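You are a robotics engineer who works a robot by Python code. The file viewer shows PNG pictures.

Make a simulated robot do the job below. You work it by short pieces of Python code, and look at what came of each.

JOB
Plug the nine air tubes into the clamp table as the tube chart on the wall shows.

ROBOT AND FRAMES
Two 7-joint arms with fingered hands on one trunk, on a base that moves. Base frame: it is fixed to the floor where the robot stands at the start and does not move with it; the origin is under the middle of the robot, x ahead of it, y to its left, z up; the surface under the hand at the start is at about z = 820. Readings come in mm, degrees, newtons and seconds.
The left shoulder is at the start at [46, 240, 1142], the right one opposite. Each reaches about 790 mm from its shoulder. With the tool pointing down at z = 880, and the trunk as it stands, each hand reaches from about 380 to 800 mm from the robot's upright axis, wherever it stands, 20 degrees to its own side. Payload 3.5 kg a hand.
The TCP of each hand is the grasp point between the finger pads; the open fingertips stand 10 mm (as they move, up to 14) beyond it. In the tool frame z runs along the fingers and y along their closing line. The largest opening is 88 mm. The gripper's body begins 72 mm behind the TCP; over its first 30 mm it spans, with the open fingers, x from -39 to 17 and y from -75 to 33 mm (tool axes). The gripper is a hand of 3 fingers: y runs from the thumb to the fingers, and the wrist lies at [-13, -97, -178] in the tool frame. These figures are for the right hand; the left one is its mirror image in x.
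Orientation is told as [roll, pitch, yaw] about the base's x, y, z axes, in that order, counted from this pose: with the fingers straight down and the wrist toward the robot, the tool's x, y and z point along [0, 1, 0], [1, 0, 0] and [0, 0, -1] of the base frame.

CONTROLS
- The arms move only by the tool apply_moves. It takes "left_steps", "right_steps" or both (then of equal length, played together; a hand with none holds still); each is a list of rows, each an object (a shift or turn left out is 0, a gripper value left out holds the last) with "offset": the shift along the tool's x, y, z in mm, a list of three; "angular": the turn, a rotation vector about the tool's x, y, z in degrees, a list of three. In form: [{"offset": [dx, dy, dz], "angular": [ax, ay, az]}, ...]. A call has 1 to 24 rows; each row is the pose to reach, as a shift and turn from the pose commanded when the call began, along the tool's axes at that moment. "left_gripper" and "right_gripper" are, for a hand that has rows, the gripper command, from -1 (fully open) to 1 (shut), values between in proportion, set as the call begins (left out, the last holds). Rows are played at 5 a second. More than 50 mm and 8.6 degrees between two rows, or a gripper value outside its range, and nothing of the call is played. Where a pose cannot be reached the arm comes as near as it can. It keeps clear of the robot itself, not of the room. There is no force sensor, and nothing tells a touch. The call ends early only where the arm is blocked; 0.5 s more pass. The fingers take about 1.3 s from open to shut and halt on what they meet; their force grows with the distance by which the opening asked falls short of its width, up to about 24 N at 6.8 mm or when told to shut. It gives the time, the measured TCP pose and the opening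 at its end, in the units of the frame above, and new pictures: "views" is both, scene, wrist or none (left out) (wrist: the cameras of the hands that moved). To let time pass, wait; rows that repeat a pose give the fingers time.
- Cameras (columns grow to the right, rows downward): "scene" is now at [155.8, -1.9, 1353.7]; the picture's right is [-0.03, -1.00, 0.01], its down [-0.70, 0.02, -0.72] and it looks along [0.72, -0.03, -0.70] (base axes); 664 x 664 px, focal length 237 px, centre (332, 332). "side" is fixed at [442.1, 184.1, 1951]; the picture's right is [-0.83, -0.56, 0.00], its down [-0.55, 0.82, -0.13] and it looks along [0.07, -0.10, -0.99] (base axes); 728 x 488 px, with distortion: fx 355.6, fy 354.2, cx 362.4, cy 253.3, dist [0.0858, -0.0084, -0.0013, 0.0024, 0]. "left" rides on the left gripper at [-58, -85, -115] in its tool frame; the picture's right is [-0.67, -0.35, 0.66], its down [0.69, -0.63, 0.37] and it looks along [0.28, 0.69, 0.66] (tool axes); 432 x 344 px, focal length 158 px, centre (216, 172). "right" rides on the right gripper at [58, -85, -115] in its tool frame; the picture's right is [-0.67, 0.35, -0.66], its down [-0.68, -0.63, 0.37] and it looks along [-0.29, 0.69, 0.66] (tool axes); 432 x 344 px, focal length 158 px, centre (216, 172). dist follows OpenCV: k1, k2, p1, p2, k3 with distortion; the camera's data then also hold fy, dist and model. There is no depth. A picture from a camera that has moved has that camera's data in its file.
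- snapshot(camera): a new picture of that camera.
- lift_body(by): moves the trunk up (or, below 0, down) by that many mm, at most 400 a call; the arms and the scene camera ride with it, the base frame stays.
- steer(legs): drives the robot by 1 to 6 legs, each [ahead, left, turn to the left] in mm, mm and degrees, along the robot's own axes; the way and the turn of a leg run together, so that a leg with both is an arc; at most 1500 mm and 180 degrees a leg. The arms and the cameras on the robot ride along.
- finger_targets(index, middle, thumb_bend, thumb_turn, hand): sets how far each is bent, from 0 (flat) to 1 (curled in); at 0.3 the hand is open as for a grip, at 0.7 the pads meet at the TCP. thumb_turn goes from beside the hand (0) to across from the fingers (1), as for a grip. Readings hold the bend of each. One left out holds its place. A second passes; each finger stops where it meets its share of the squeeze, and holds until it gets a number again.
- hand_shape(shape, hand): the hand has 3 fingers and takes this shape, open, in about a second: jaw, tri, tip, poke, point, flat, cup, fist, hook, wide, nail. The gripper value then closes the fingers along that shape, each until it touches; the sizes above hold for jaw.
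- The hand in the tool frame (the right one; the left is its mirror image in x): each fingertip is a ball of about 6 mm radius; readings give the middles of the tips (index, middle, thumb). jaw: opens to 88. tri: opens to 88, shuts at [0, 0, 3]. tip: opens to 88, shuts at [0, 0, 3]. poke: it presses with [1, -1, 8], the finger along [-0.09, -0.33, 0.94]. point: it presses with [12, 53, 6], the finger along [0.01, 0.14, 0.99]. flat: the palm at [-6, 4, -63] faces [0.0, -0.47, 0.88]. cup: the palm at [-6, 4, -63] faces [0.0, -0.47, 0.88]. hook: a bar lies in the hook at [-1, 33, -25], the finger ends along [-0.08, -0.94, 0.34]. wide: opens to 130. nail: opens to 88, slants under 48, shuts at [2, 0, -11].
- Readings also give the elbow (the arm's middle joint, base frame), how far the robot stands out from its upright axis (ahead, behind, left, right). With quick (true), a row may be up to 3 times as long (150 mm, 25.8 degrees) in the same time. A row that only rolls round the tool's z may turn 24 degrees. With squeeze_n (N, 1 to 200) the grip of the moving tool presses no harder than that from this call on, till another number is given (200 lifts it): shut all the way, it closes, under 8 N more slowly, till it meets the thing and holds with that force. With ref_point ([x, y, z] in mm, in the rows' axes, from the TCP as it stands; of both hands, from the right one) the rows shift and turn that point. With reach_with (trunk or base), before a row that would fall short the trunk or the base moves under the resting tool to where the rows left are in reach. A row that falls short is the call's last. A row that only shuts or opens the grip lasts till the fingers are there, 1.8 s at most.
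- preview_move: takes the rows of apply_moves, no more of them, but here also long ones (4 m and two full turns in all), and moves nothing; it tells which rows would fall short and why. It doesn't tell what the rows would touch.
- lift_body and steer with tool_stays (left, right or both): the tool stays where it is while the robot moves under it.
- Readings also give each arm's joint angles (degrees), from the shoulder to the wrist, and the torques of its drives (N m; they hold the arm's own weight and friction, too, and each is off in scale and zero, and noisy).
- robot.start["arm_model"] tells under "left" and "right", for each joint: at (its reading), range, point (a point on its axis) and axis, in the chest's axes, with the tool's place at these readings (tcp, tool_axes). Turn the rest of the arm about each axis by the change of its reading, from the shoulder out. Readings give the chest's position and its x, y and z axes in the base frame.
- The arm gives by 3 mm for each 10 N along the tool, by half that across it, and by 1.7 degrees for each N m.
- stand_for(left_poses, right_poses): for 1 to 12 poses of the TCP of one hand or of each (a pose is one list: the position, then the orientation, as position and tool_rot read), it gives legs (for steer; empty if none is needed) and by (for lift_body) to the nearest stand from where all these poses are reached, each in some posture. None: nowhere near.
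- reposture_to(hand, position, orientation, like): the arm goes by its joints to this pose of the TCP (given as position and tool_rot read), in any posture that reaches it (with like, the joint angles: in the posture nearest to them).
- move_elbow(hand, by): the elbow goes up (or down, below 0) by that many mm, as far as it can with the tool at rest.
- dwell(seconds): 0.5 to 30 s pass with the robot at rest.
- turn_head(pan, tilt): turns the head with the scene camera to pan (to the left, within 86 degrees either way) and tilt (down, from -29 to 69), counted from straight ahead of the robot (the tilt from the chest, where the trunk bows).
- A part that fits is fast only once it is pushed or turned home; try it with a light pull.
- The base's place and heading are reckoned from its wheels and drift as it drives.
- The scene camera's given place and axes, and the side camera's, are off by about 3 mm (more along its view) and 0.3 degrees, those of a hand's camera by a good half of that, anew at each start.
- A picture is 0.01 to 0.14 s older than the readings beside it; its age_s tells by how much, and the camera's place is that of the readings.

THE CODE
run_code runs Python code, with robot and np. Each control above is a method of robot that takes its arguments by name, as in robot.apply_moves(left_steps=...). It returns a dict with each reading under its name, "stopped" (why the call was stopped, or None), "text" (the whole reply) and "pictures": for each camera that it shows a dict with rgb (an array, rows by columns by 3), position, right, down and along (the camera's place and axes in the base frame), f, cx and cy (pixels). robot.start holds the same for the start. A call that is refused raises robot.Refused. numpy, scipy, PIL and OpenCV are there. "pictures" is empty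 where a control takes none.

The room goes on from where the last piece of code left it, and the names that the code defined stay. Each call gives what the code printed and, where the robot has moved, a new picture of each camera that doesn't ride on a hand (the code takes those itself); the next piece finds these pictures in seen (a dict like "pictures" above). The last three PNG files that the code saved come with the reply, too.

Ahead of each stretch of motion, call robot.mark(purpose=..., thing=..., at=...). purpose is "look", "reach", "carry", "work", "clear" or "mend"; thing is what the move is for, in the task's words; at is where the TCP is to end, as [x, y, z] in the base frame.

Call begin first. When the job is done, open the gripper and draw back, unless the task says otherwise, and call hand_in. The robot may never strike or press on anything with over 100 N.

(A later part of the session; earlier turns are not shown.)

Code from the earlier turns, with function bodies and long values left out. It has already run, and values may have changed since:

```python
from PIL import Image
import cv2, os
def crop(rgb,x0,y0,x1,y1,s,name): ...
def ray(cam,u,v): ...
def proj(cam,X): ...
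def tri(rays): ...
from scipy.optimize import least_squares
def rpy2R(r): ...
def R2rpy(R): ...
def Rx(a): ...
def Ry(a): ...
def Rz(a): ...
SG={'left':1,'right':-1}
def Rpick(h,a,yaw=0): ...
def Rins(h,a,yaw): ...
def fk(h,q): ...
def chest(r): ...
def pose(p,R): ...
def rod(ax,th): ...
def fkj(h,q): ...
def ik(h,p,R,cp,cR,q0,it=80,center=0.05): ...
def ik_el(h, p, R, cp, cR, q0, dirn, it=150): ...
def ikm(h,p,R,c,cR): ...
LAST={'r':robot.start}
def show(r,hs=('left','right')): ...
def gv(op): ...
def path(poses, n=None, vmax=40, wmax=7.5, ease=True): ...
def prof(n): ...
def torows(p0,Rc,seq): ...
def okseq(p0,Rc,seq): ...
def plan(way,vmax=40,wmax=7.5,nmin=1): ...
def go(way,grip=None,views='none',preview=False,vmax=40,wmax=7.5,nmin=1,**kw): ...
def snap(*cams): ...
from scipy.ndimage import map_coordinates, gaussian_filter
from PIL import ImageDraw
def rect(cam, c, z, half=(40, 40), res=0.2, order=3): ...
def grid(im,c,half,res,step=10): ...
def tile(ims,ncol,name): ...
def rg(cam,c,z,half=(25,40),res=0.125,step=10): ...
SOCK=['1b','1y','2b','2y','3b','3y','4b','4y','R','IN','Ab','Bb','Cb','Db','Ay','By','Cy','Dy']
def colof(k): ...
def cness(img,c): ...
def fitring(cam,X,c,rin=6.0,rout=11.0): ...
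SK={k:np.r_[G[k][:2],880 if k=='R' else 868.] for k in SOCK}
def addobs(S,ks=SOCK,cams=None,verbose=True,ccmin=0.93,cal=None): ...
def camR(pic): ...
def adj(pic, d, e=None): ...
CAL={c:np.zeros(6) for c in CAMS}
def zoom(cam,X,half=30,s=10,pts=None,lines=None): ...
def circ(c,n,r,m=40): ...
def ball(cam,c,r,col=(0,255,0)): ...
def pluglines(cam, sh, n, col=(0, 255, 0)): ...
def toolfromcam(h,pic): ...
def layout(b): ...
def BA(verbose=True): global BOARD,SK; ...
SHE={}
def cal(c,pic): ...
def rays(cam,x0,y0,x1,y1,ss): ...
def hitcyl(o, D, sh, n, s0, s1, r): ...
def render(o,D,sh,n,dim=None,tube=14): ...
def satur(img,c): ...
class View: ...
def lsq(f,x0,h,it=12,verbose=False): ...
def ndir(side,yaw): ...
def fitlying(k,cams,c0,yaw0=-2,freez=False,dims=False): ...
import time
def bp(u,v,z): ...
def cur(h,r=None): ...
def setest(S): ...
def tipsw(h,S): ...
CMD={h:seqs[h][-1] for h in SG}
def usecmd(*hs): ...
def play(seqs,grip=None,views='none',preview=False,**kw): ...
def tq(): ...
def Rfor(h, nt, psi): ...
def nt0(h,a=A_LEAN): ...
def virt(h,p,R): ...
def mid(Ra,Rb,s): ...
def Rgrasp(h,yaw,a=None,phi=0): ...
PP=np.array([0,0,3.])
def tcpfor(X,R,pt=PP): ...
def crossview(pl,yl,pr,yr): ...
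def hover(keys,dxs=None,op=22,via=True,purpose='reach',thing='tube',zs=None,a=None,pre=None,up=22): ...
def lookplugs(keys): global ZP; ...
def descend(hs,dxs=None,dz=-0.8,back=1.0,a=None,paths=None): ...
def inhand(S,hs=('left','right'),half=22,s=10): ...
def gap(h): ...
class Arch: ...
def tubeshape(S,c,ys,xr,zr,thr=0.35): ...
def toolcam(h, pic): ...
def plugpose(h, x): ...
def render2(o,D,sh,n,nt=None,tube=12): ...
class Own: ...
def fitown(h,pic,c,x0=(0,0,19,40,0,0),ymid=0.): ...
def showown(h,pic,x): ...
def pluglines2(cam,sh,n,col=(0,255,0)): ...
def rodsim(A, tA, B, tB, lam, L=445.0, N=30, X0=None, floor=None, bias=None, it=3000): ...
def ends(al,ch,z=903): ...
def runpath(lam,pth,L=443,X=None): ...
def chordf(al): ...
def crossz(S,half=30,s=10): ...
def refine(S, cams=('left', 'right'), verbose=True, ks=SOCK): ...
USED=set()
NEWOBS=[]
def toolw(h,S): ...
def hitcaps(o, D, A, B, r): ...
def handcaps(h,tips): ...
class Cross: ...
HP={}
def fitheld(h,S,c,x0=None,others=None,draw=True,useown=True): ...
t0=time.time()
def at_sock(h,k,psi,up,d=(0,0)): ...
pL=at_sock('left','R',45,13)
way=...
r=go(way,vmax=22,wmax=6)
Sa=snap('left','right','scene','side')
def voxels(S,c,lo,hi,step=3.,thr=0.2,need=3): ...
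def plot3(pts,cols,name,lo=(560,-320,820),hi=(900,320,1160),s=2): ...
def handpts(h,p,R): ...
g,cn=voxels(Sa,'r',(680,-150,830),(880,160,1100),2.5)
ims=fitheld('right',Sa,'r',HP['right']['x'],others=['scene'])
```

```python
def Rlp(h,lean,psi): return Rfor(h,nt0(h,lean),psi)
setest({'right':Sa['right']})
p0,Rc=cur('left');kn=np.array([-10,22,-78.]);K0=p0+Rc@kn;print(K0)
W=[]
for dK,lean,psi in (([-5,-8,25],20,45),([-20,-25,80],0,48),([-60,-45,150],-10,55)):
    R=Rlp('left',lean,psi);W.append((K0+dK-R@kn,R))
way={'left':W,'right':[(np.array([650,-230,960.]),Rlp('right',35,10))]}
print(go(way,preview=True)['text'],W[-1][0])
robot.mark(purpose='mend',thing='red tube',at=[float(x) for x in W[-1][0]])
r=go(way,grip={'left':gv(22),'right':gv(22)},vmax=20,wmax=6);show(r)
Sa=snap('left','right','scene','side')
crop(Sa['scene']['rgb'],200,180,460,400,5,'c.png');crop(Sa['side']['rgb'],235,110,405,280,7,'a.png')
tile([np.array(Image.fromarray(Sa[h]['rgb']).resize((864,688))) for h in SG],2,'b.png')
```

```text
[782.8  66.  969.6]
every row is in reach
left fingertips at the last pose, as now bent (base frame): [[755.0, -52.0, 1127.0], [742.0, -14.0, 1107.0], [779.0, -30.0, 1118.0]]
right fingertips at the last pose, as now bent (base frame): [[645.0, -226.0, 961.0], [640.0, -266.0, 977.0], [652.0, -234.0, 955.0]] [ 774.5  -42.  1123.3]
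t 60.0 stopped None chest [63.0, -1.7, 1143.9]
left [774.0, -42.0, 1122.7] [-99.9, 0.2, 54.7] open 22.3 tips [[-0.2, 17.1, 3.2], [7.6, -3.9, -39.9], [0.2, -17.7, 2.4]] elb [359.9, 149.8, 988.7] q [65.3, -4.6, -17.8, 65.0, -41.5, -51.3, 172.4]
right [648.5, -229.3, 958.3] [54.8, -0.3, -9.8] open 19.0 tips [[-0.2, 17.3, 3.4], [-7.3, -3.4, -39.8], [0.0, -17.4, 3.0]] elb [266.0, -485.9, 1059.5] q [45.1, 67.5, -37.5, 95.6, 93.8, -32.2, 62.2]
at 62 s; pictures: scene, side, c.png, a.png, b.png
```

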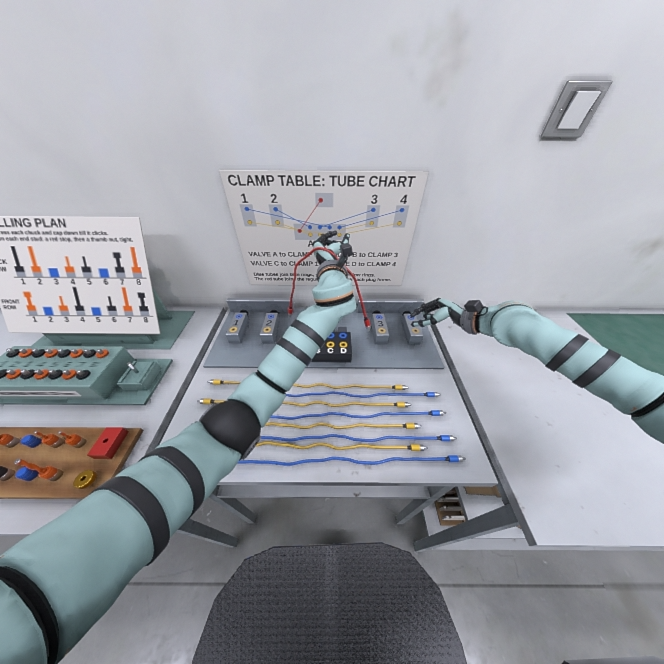

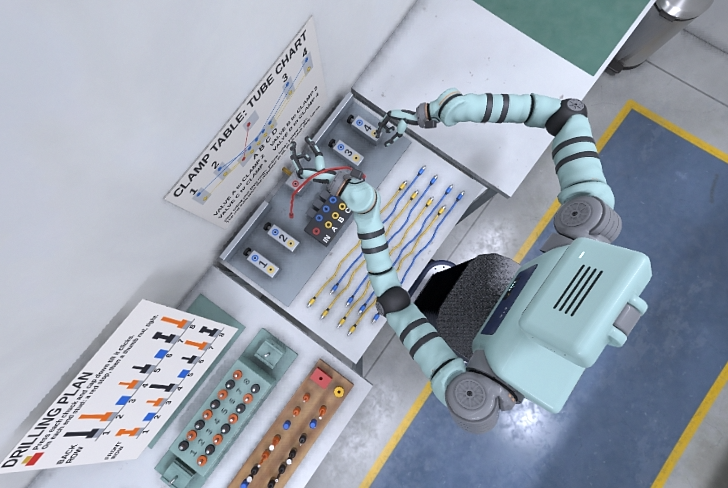

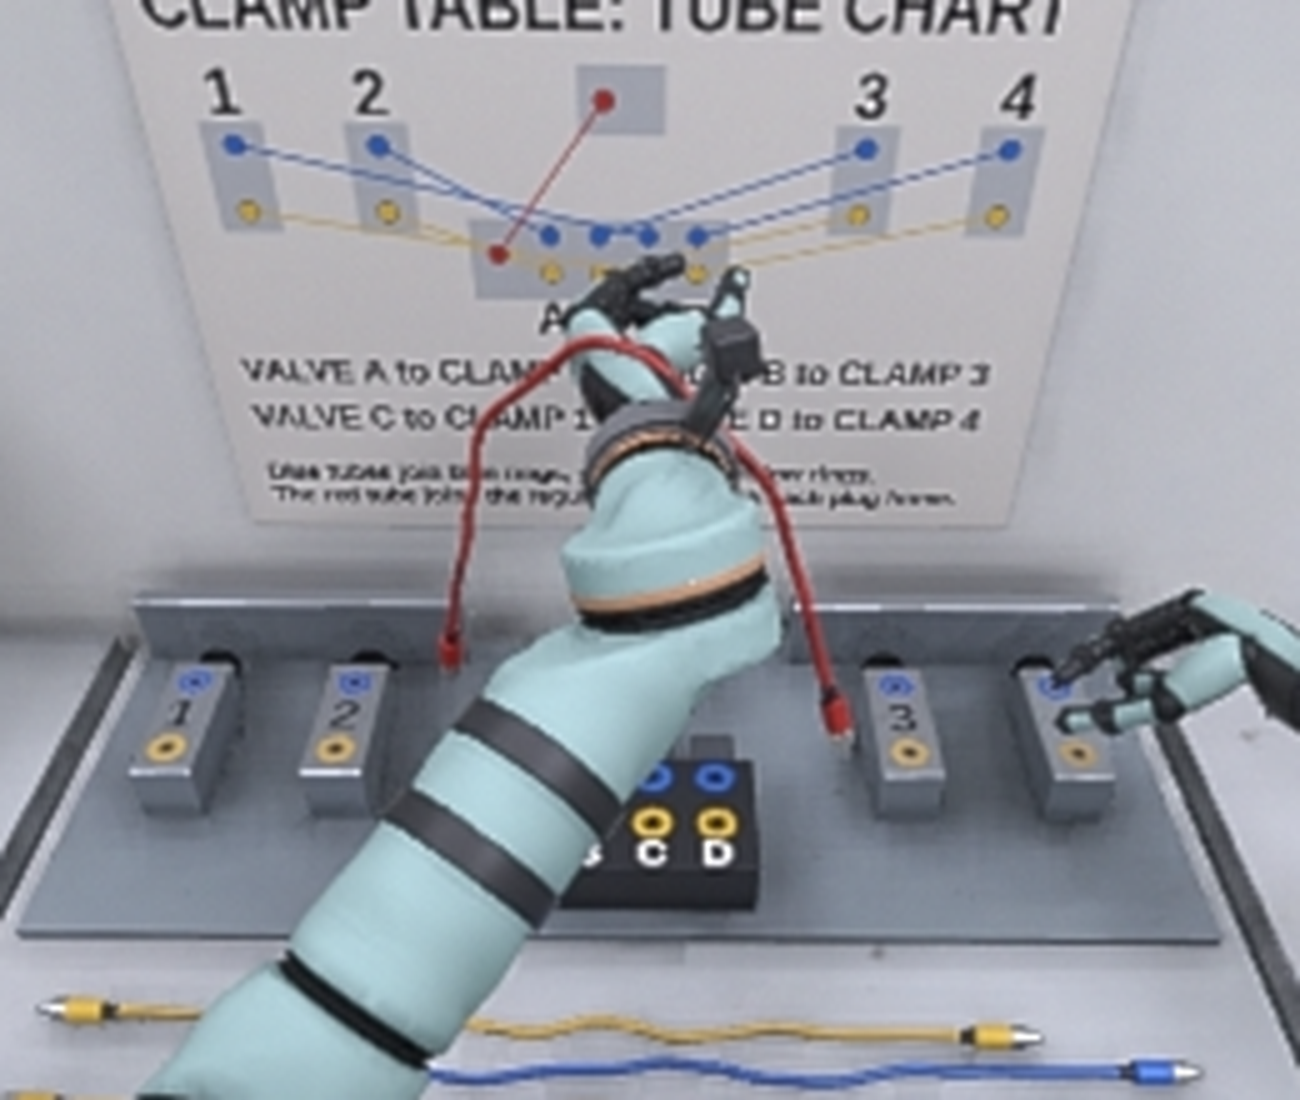

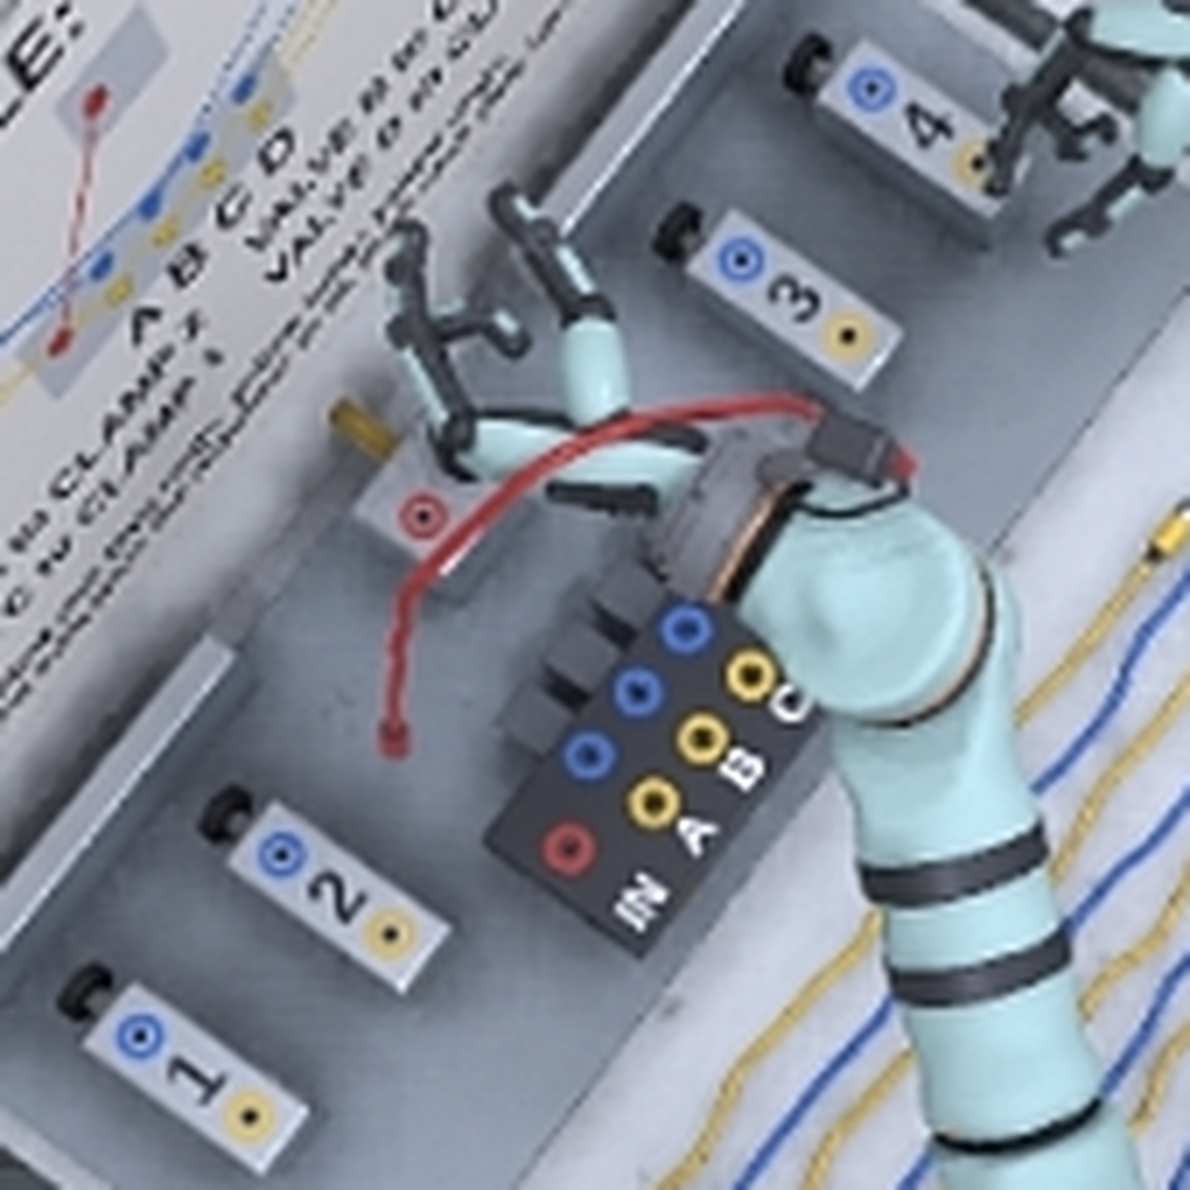

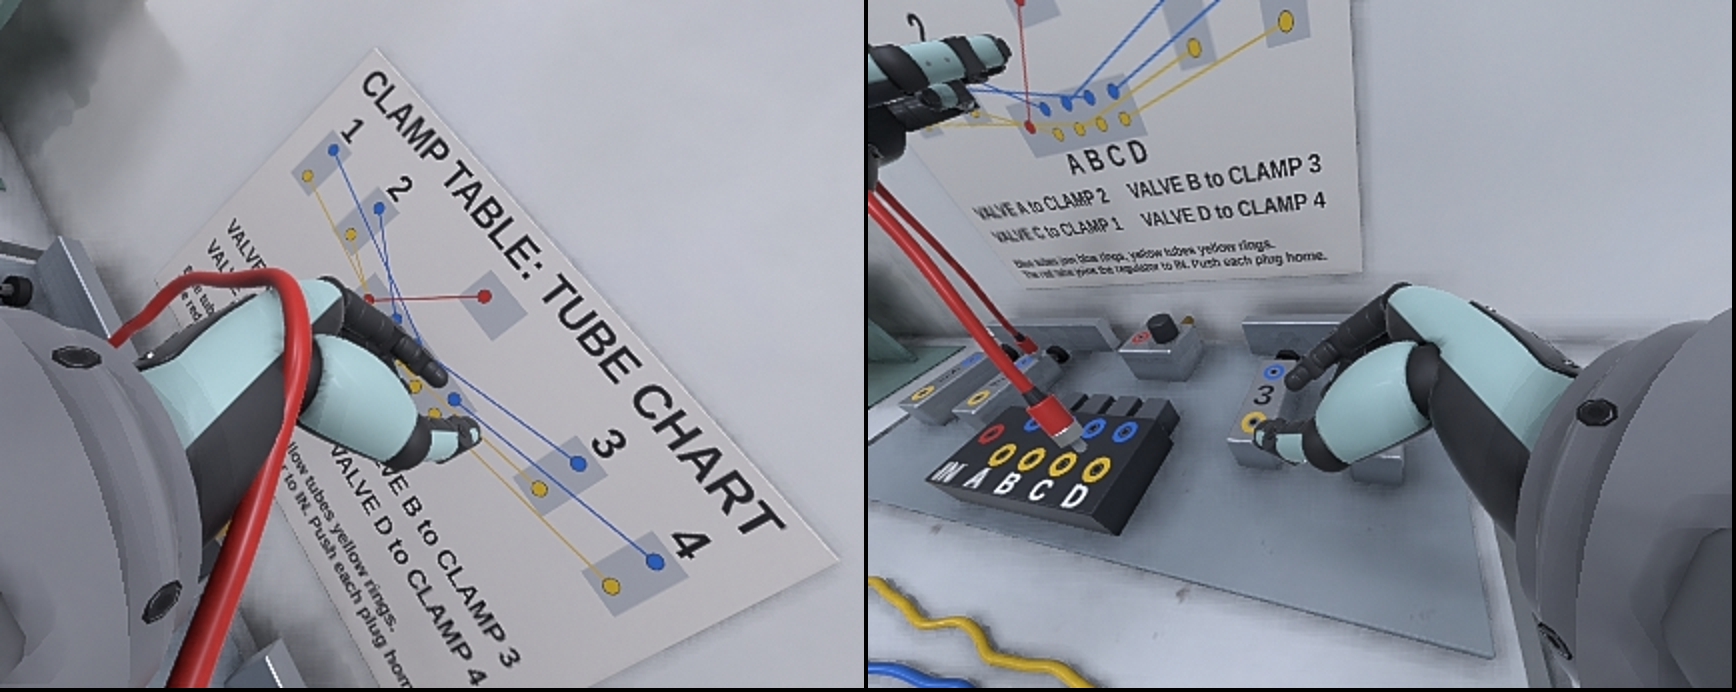

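```python
def basis_of(n):
    a=np.cross(n,[1,0,0] if abs(n[0])<.8 else [0,1,0]);a/=np.linalg.norm(a);return a,np.cross(n,a)
def fitfree(S,c,C0,n0,cams,caps=(),reps=2):
    C=np.array(C0,float);n=np.array(n0,float);n/=np.linalg.norm(n)
    for rep in range(reps):
        a,b=basis_of(n);Vs={o:Cross(cal(o,S[o]),c,C+17.5*n,n,caps) for o in cams};Vs={o:v for o,v in Vs.items() if v.ok}
        def un(x):
            m=n+np.radians(x[3])*a+np.radians(x[4])*b;m/=np.linalg.norm(m);t=m+np.radians(x[5])*a+np.radians(x[6])*b;return C+x[:3],m,t/np.linalg.norm(t)
        def f(x):
            Cc,m,t=un(x);return np.concatenate([v.res(Cc+17.5*m,m,t) for v in Vs.values()]+[[x[5]/3*.3,x[6]/3*.3]])
        x,r,sd=lsq(f,np.zeros(7),[.4,.4,.4,1.5,1.5,2,2],it=10);C,n,_=un(x)
    with np.printoptions(precision=2): print('centre',C,'dir',n,'sd',sd[:5],'rms',np.sqrt((r**2).mean()).round(3),list(Vs))
    ims=[]
    for o,v in Vs.items():
        hf=30 if o in SG else 15;ims.append(zoom(v.cam,C,hf,300//hf,lines=pluglines2(v.cam,C+17.5*n,n)))
    return C,n,ims
Sa=snap('left','right','scene','side');refine(Sa,('right',))
Image.fromarray(Sa['right']['rgb']).resize((1296,1032)).save('b.png')
X,e=tri([ray(cal('right',Sa['right']),(1048-868)/2,415/2),ray(cal('scene',Sa['scene']),200+836/5,180+712/5)]);print(X,e)
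XB,e=tri([ray(cal('side',Sa['side']),235+393/7,110+742/7),ray(cal('scene',Sa['scene']),200+450/5,180+652/5)]);print('B',XB,e)
CA,nA,ims=fitfree(Sa,'r',X,[0,-.15,-1],['right','scene']);tile(ims,2,'a.png')
```

```text
right rings ['1b', '1y', '2y', '3b', 'R', 'IN', 'Db', 'Ay', 'By', 'Cy', 'Dy'] e [-1.07  0.51  0.14  0.06 -0.    0.01] rms 0.04
[ 630.8 -105.2  967. ] [np.float64(0.5970962906070387), np.float64(0.5970962906071635)]
B [753.5 101.5 910.4] [np.float64(0.46114918451718073), np.float64(0.4611491845170867)]
centre [ 635.   -106.09  965.14] dir [-0.16 -0.34 -0.93] sd [0.05 0.09 0.06 0.34 0.2 ] rms 0.122 ['right', 'scene']
at 62 s; pictures: b.png, a.png
```

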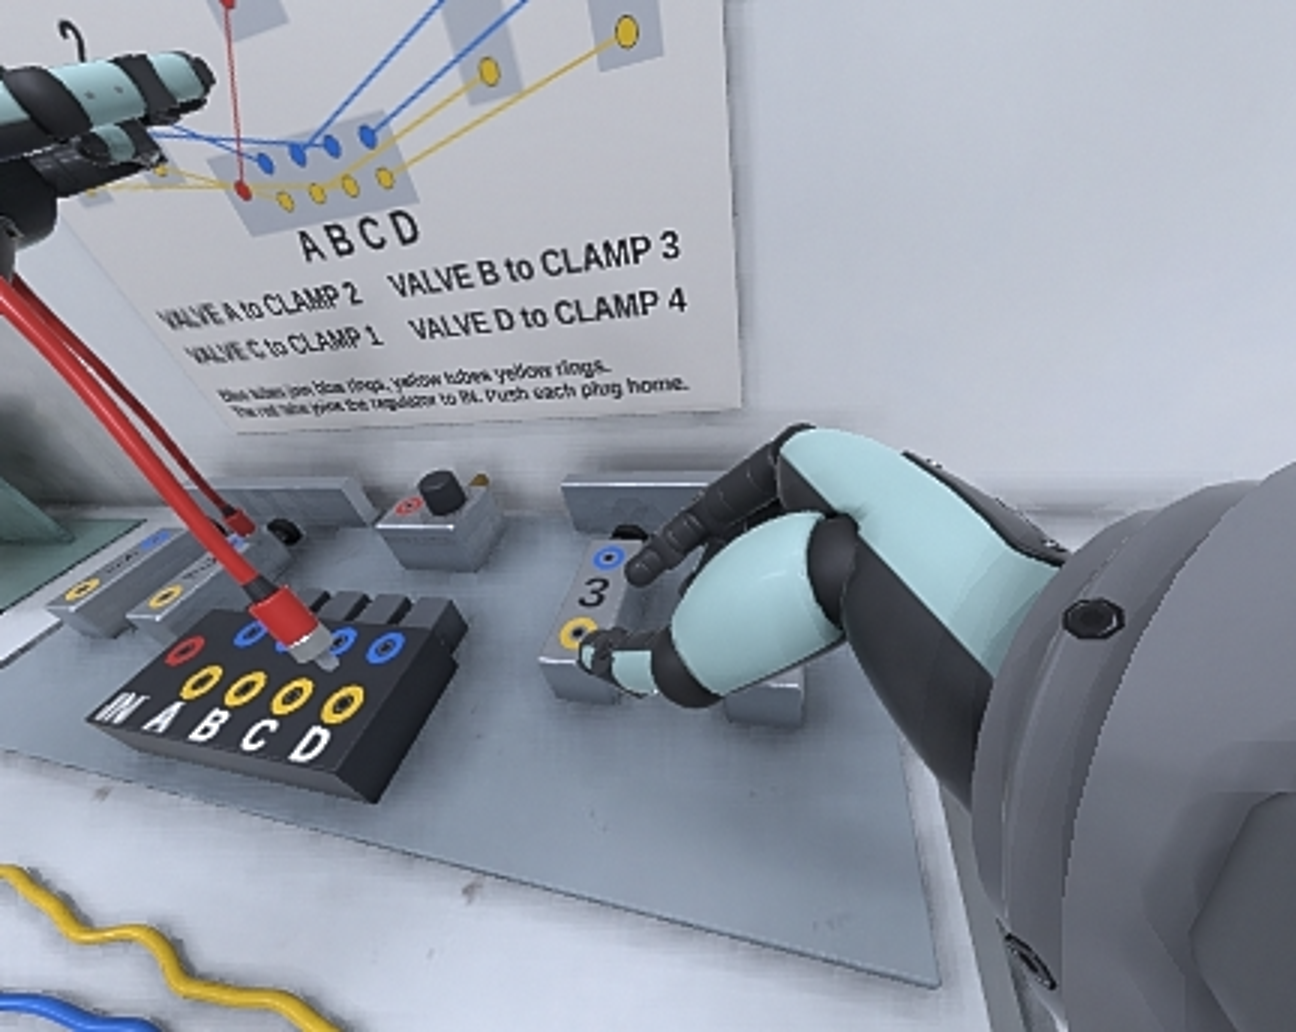

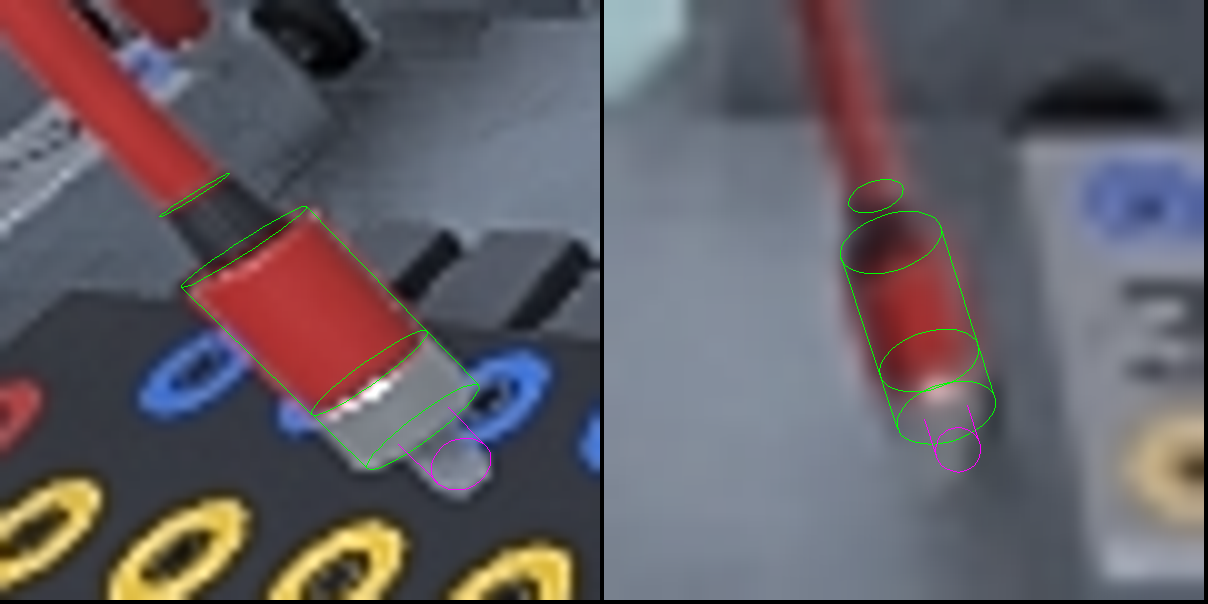

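```python
def Rnu(h,n,u,lean):
    n=np.array(n,float);n/=np.linalg.norm(n);u=np.array(u,float);u-=n*(u@n);u/=np.linalg.norm(u)
    nt=nt0(h,lean);W=np.array([-SG[h]*np.sin(np.radians(lean)),0,np.cos(np.radians(lean))])
    return np.array([n,u,np.cross(n,u)]).T@np.array([nt,W,np.cross(nt,W)]),u
def PJ(h): return np.array([SG[h]*1.7,0,2.9])
robot.mark(purpose='mend',thing='red tube',at=[635,-110,968])
r=robot.hand_shape(shape='jaw',hand='right');LAST['r']=r
nA=np.array([-.12,-.31,-.94]);nA/=np.linalg.norm(nA)
Rg,u=Rnu('right',nA,[.15,1,0],30)
way={'right':[(CA-24*u-Rg@PJ('right'),Rg)]};print(go(way,preview=True)['text'])
r=go(way,grip={'right':gv(34)},vmax=25,nmin=5);show(r,('right',))
Sa=snap('right','scene','side');refine(Sa,('right',))
p,R=toolw('right',Sa);caps=[(p+R@A,p+R@B,r_) for A,B,r_ in handcaps('right',r['right_fingertips'])]
CA,nA,ims=fitfree(Sa,'r',CA,nA,['right','scene'],caps);tile(ims,2,'a.png')
print('in tool',R.T@(CA-p),R.T@nA*100)
Image.fromarray(Sa['right']['rgb']).resize((1296,1032)).save('b.png')
```

```text
every row is in reach
right fingertips at the last pose, as now bent (base frame): [[681.0, -131.0, 975.0], [682.0, -142.0, 965.0], [585.0, -121.0, 981.0]]
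t 65.1 stopped None chest [63.1, -1.4, 1143.9]
right [633.6, -129.4, 977.9] [41.2, 4.4, -9.0] open 32.5 tips [[5.6, 21.9, 2.7], [-9.0, 23.7, 2.6], [0.4, -21.3, 2.6]] elb [326.8, -444.9, 1081.9] q [61.9, 60.4, -47.4, 103.8, 76.8, -58.2, 97.6]
right rings ['2b', '2y', 'IN', 'Ab', 'Bb', 'Cb', 'Ay', 'By', 'Cy', 'Dy'] e [ 0.73  0.69  0.64  0.09 -0.08 -0.04] rms 0.03
centre [ 637.53 -105.87  964.75] dir [-0.15 -0.3  -0.94] sd [0.09 0.06 0.16 0.27 0.28] rms 0.148 ['right', 'scene']
in tool [ 9.4  0.6 25.8] [-86.5  -2.8  50.2]
at 65 s; pictures: scene, side, a.png, b.png
```

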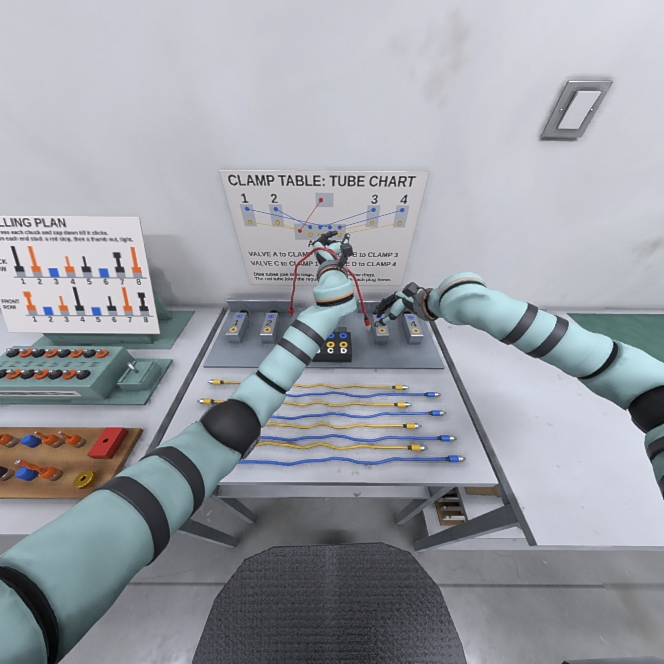

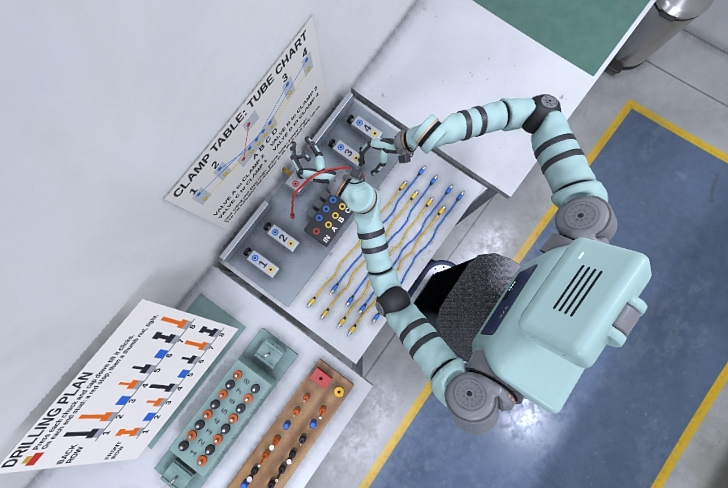

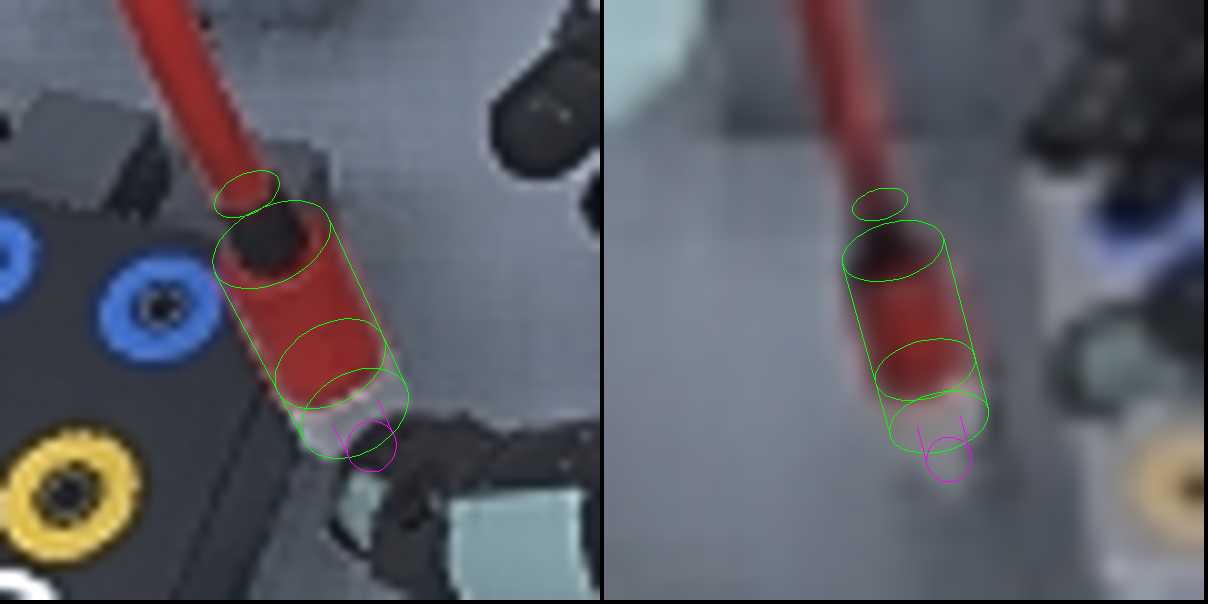

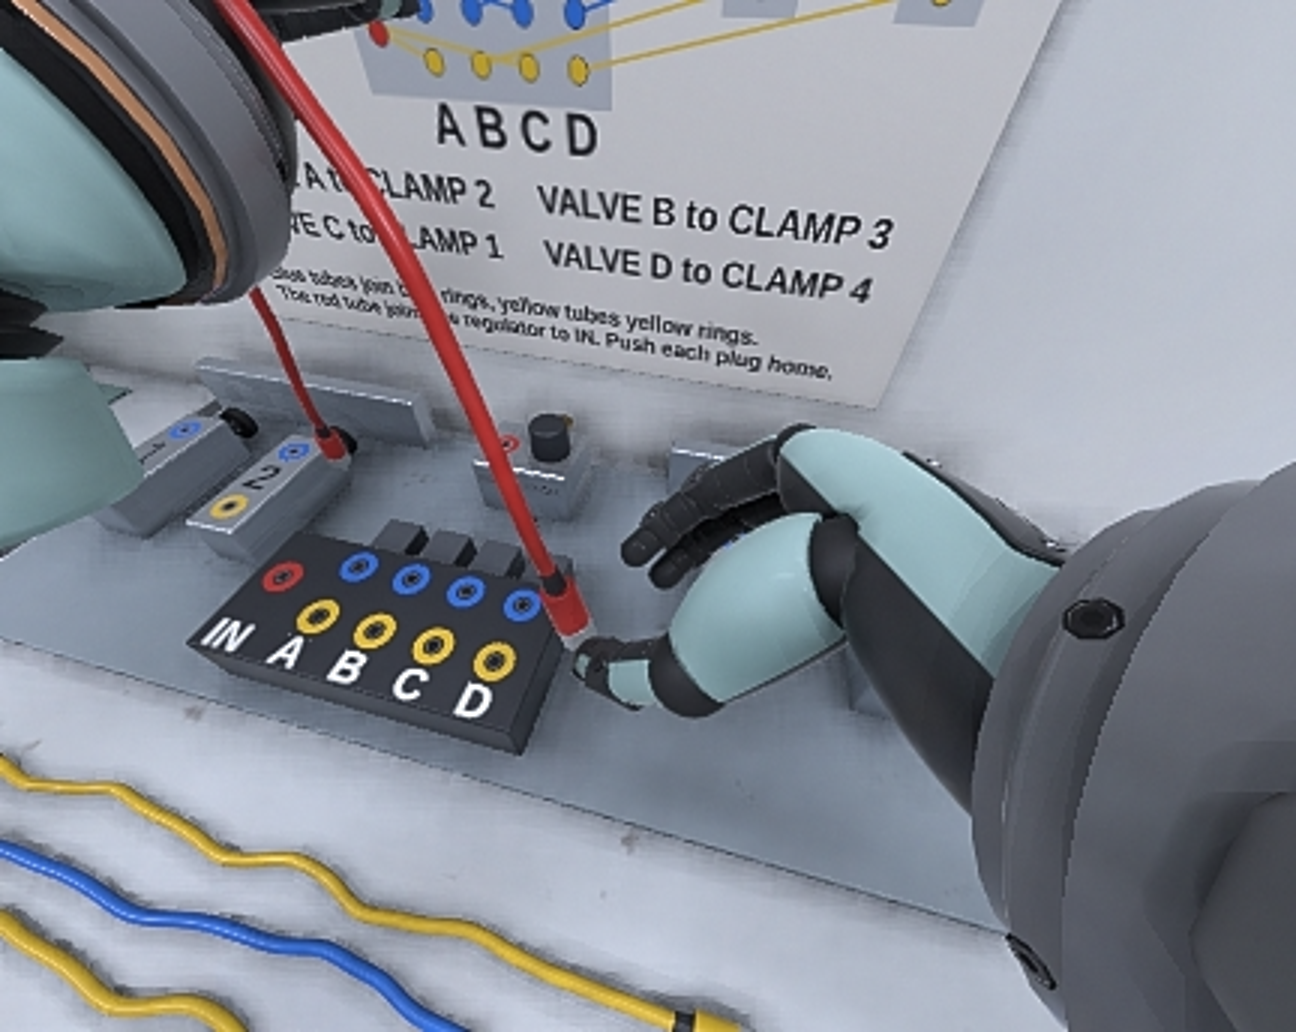

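```python
setest({'right':Sa['right']})
Rg,u=Rnu('right',nA,[.15,1,0],30)
pg=CA+1.5*u-0.5*nA-Rg@PJ('right')
r=play({'right':[(pg-10*u,Rg),(pg-2*u,Rg),(pg,Rg)]},grip={'right':gv(22)});show(r,('right',))
usecmd('right');r=play({'right':[CMD['right']]*2},grip={'right':1},squeeze_n=200);show(r,('right',));print(r['right_bend'])
Sa=snap('right','scene','side');refine(Sa,('right',))
ims=fitheld('right',Sa,'r',(-2,0,18,30,0),others=['scene']);tile(ims,2,'a.png')
Image.fromarray(Sa['right']['rgb']).resize((1296,1032)).save('b.png')
```

```text
t 66.2 stopped None chest [63.2, -1.4, 1143.9]
right [637.4, -104.3, 965.8] [41.1, 6.5, -8.3] open 19.1 tips [[5.0, 16.2, 2.9], [-8.6, 16.1, 3.7], [-1.3, -16.6, 2.6]] elb [342.3, -427.7, 1078.0] q [63.9, 55.9, -49.3, 100.9, 76.7, -59.9, 99.0]
t 67.9 stopped None chest [63.2, -1.3, 1143.9]
right [637.4, -104.3, 965.9] [41.1, 6.4, -8.3] open 0.2 tips [[5.1, 5.2, 4.2], [-9.1, 3.9, 4.0], [-1.6, -4.8, 2.5]] elb [342.3, -427.7, 1078.0] q [63.9, 55.9, -49.3, 100.9, 76.7, -59.9, 99.0]
[0.68, 0.7, 0.7, 1.0]
right rings ['1b', '2b', '2y', 'R', 'IN', 'Ab', 'Bb', 'Cb', 'Db', 'Ay', 'By', 'Cy', 'Dy'] e [ 0.5   0.3   0.47  0.02 -0.02 -0.03] rms 0.02
right w,y,s,lean,yaw [ 8.82  2.46 13.23 52.98  5.78 -2.2  -0.09] rms 0.274 ['scene'] | shoulder [642.16 -93.43 952.76] tilt [0.1  4.14]
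at 68 s; pictures: scene, side, a.png, b.png
```

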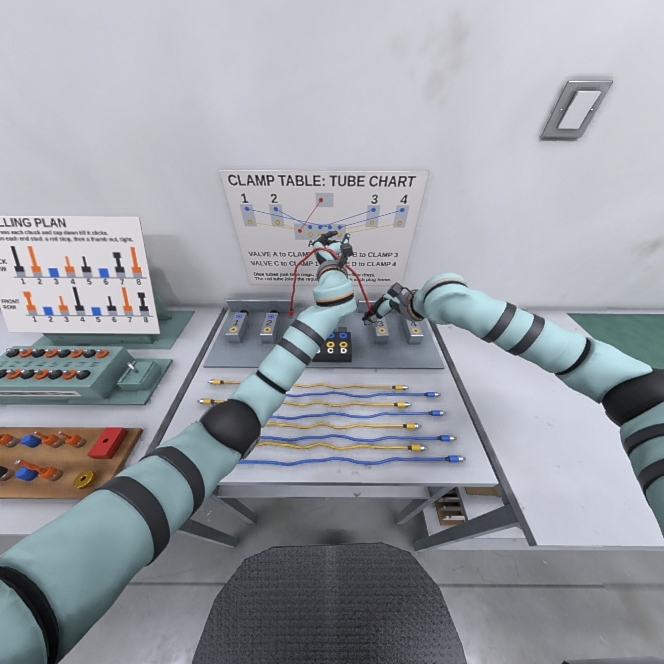

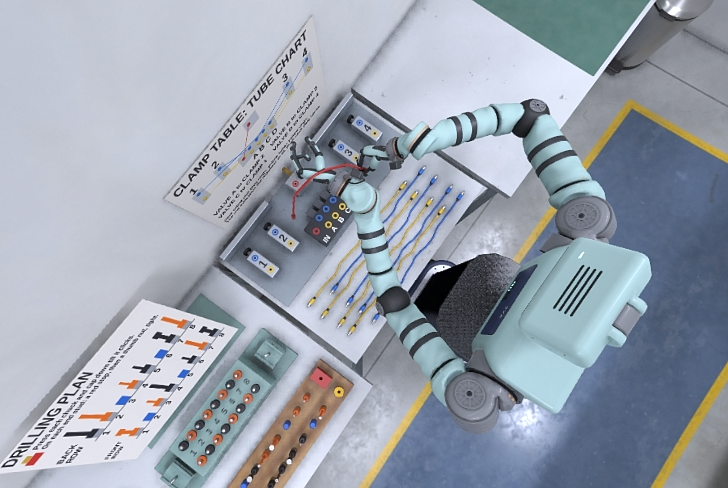

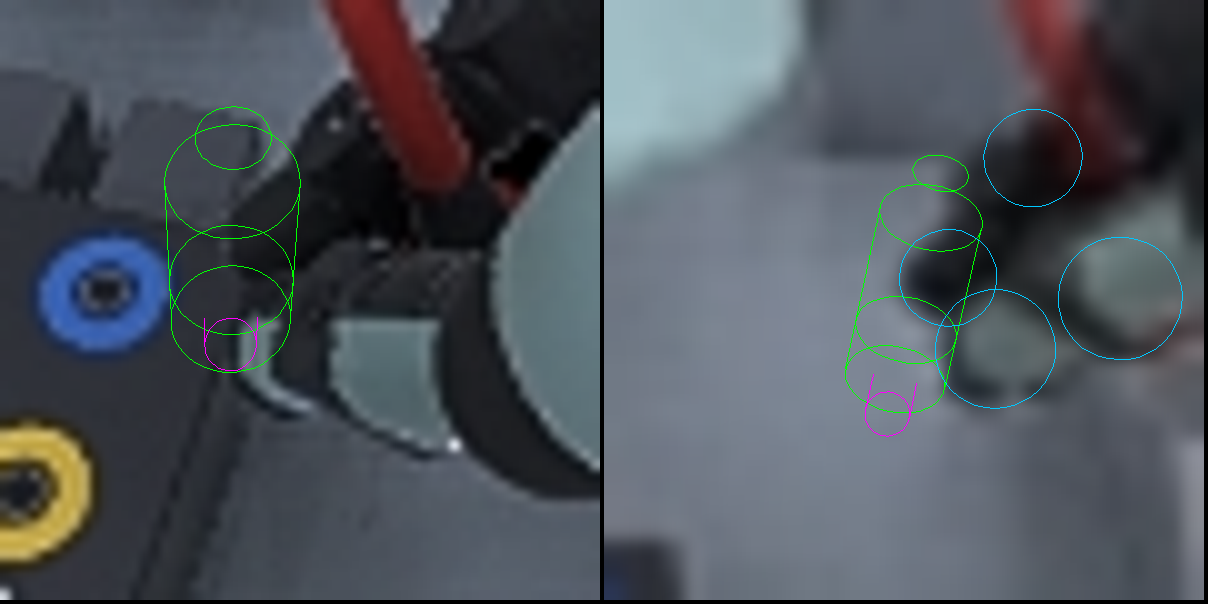

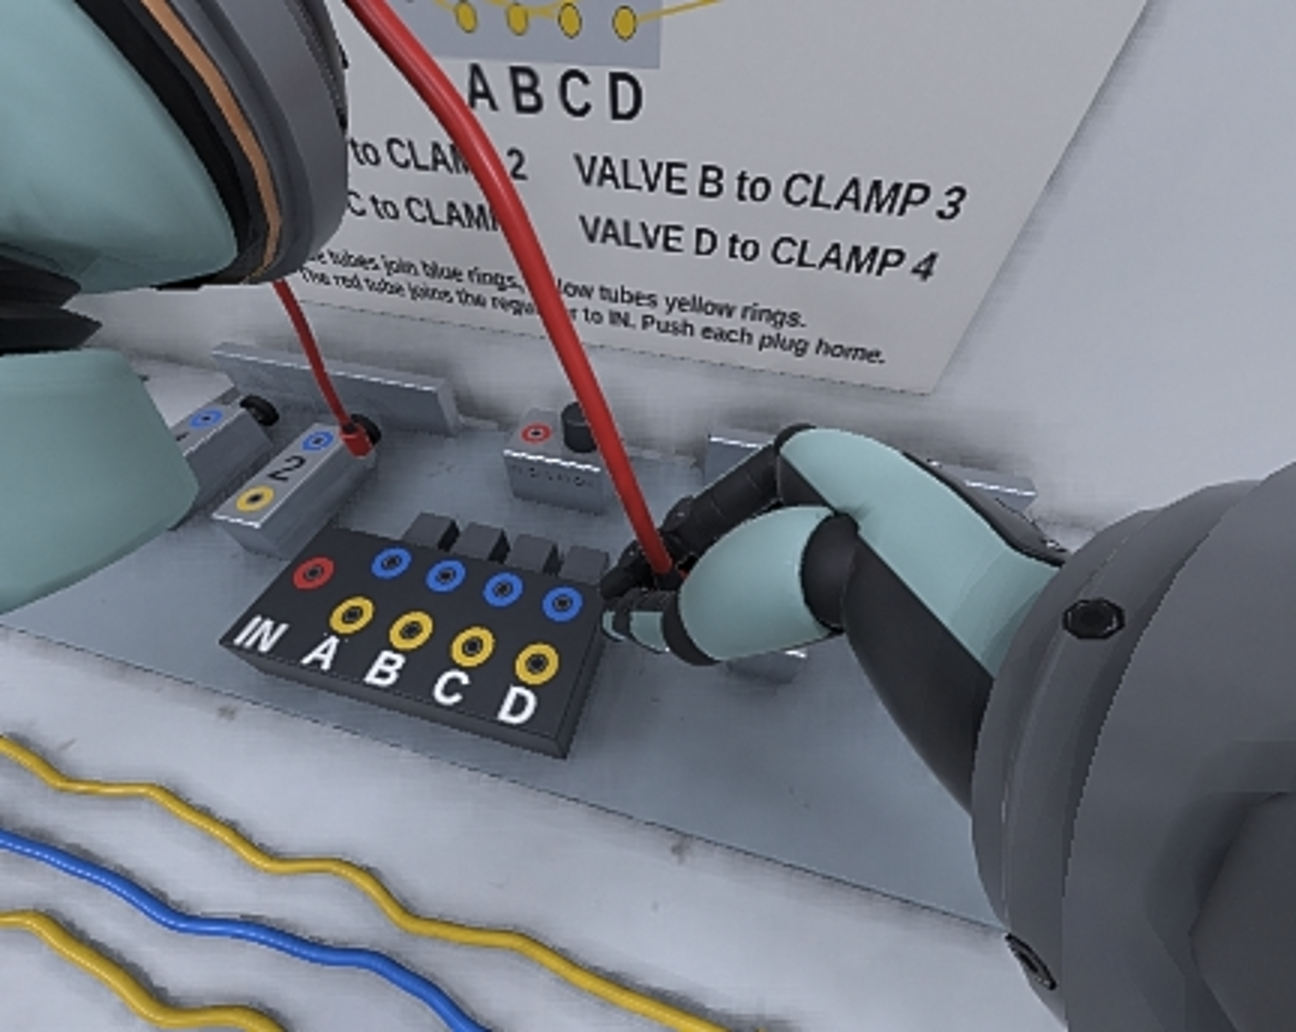

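```python
usecmd('right')
Rg,u=Rnu('right',nA,[.15,1,0],16)
pg=CA-9*u-0.5*nA-Rg@PJ('right');p0,Rc=cur('right')
robot.mark(purpose='mend',thing='red tube',at=[float(x) for x in pg])
r=play({'right':[(p0,Rc),(p0,Rc),((p0+pg)/2,mid(Rc,Rg,.5)),(pg,Rg)]},grip={'right':gv(34)});show(r,('right',))
time.sleep(1.5)
Sa=snap('right','scene','side');refine(Sa,('right',))
p,R=toolw('right',Sa);caps=[(p+R@A,p+R@B,r_) for A,B,r_ in handcaps('right',r['right_fingertips'])]
CA,nA,ims=fitfree(Sa,'r',CA,nA,['right','scene'],caps);tile(ims,2,'a.png')
print('in tool',R.T@(CA-p),R.T@nA*100)
Image.fromarray(Sa['right']['rgb']).resize((1296,1032)).save('b.png')
```

```text
t 70.2 stopped None chest [63.2, -1.2, 1143.9]
right [635.8, -115.5, 970.4] [55.4, 6.6, -8.3] open 32.4 tips [[5.1, 23.7, 4.0], [-9.1, 22.4, 3.5], [0.2, -24.8, 1.6]] elb [311.7, -448.5, 1049.8] q [54.6, 57.6, -43.3, 101.7, 75.5, -44.4, 94.3]
right rings ['1b', '1y', '2y', 'IN', 'Ab', 'Bb', 'Cb', 'Db', 'Ay', 'By', 'Cy'] e [ 1.29  1.13  0.48 -0.01 -0.03 -0.02] rms 0.04
centre [ 640.47 -112.11  968.45] dir [-0.14 -0.33 -0.93] sd [0.1  0.07 0.16 0.28 0.3 ] rms 0.14 ['right', 'scene']
in tool [-0.2  3.1  4.3] [-97.    1.3  24.2]
at 70 s; pictures: scene, side, a.png, b.png
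```

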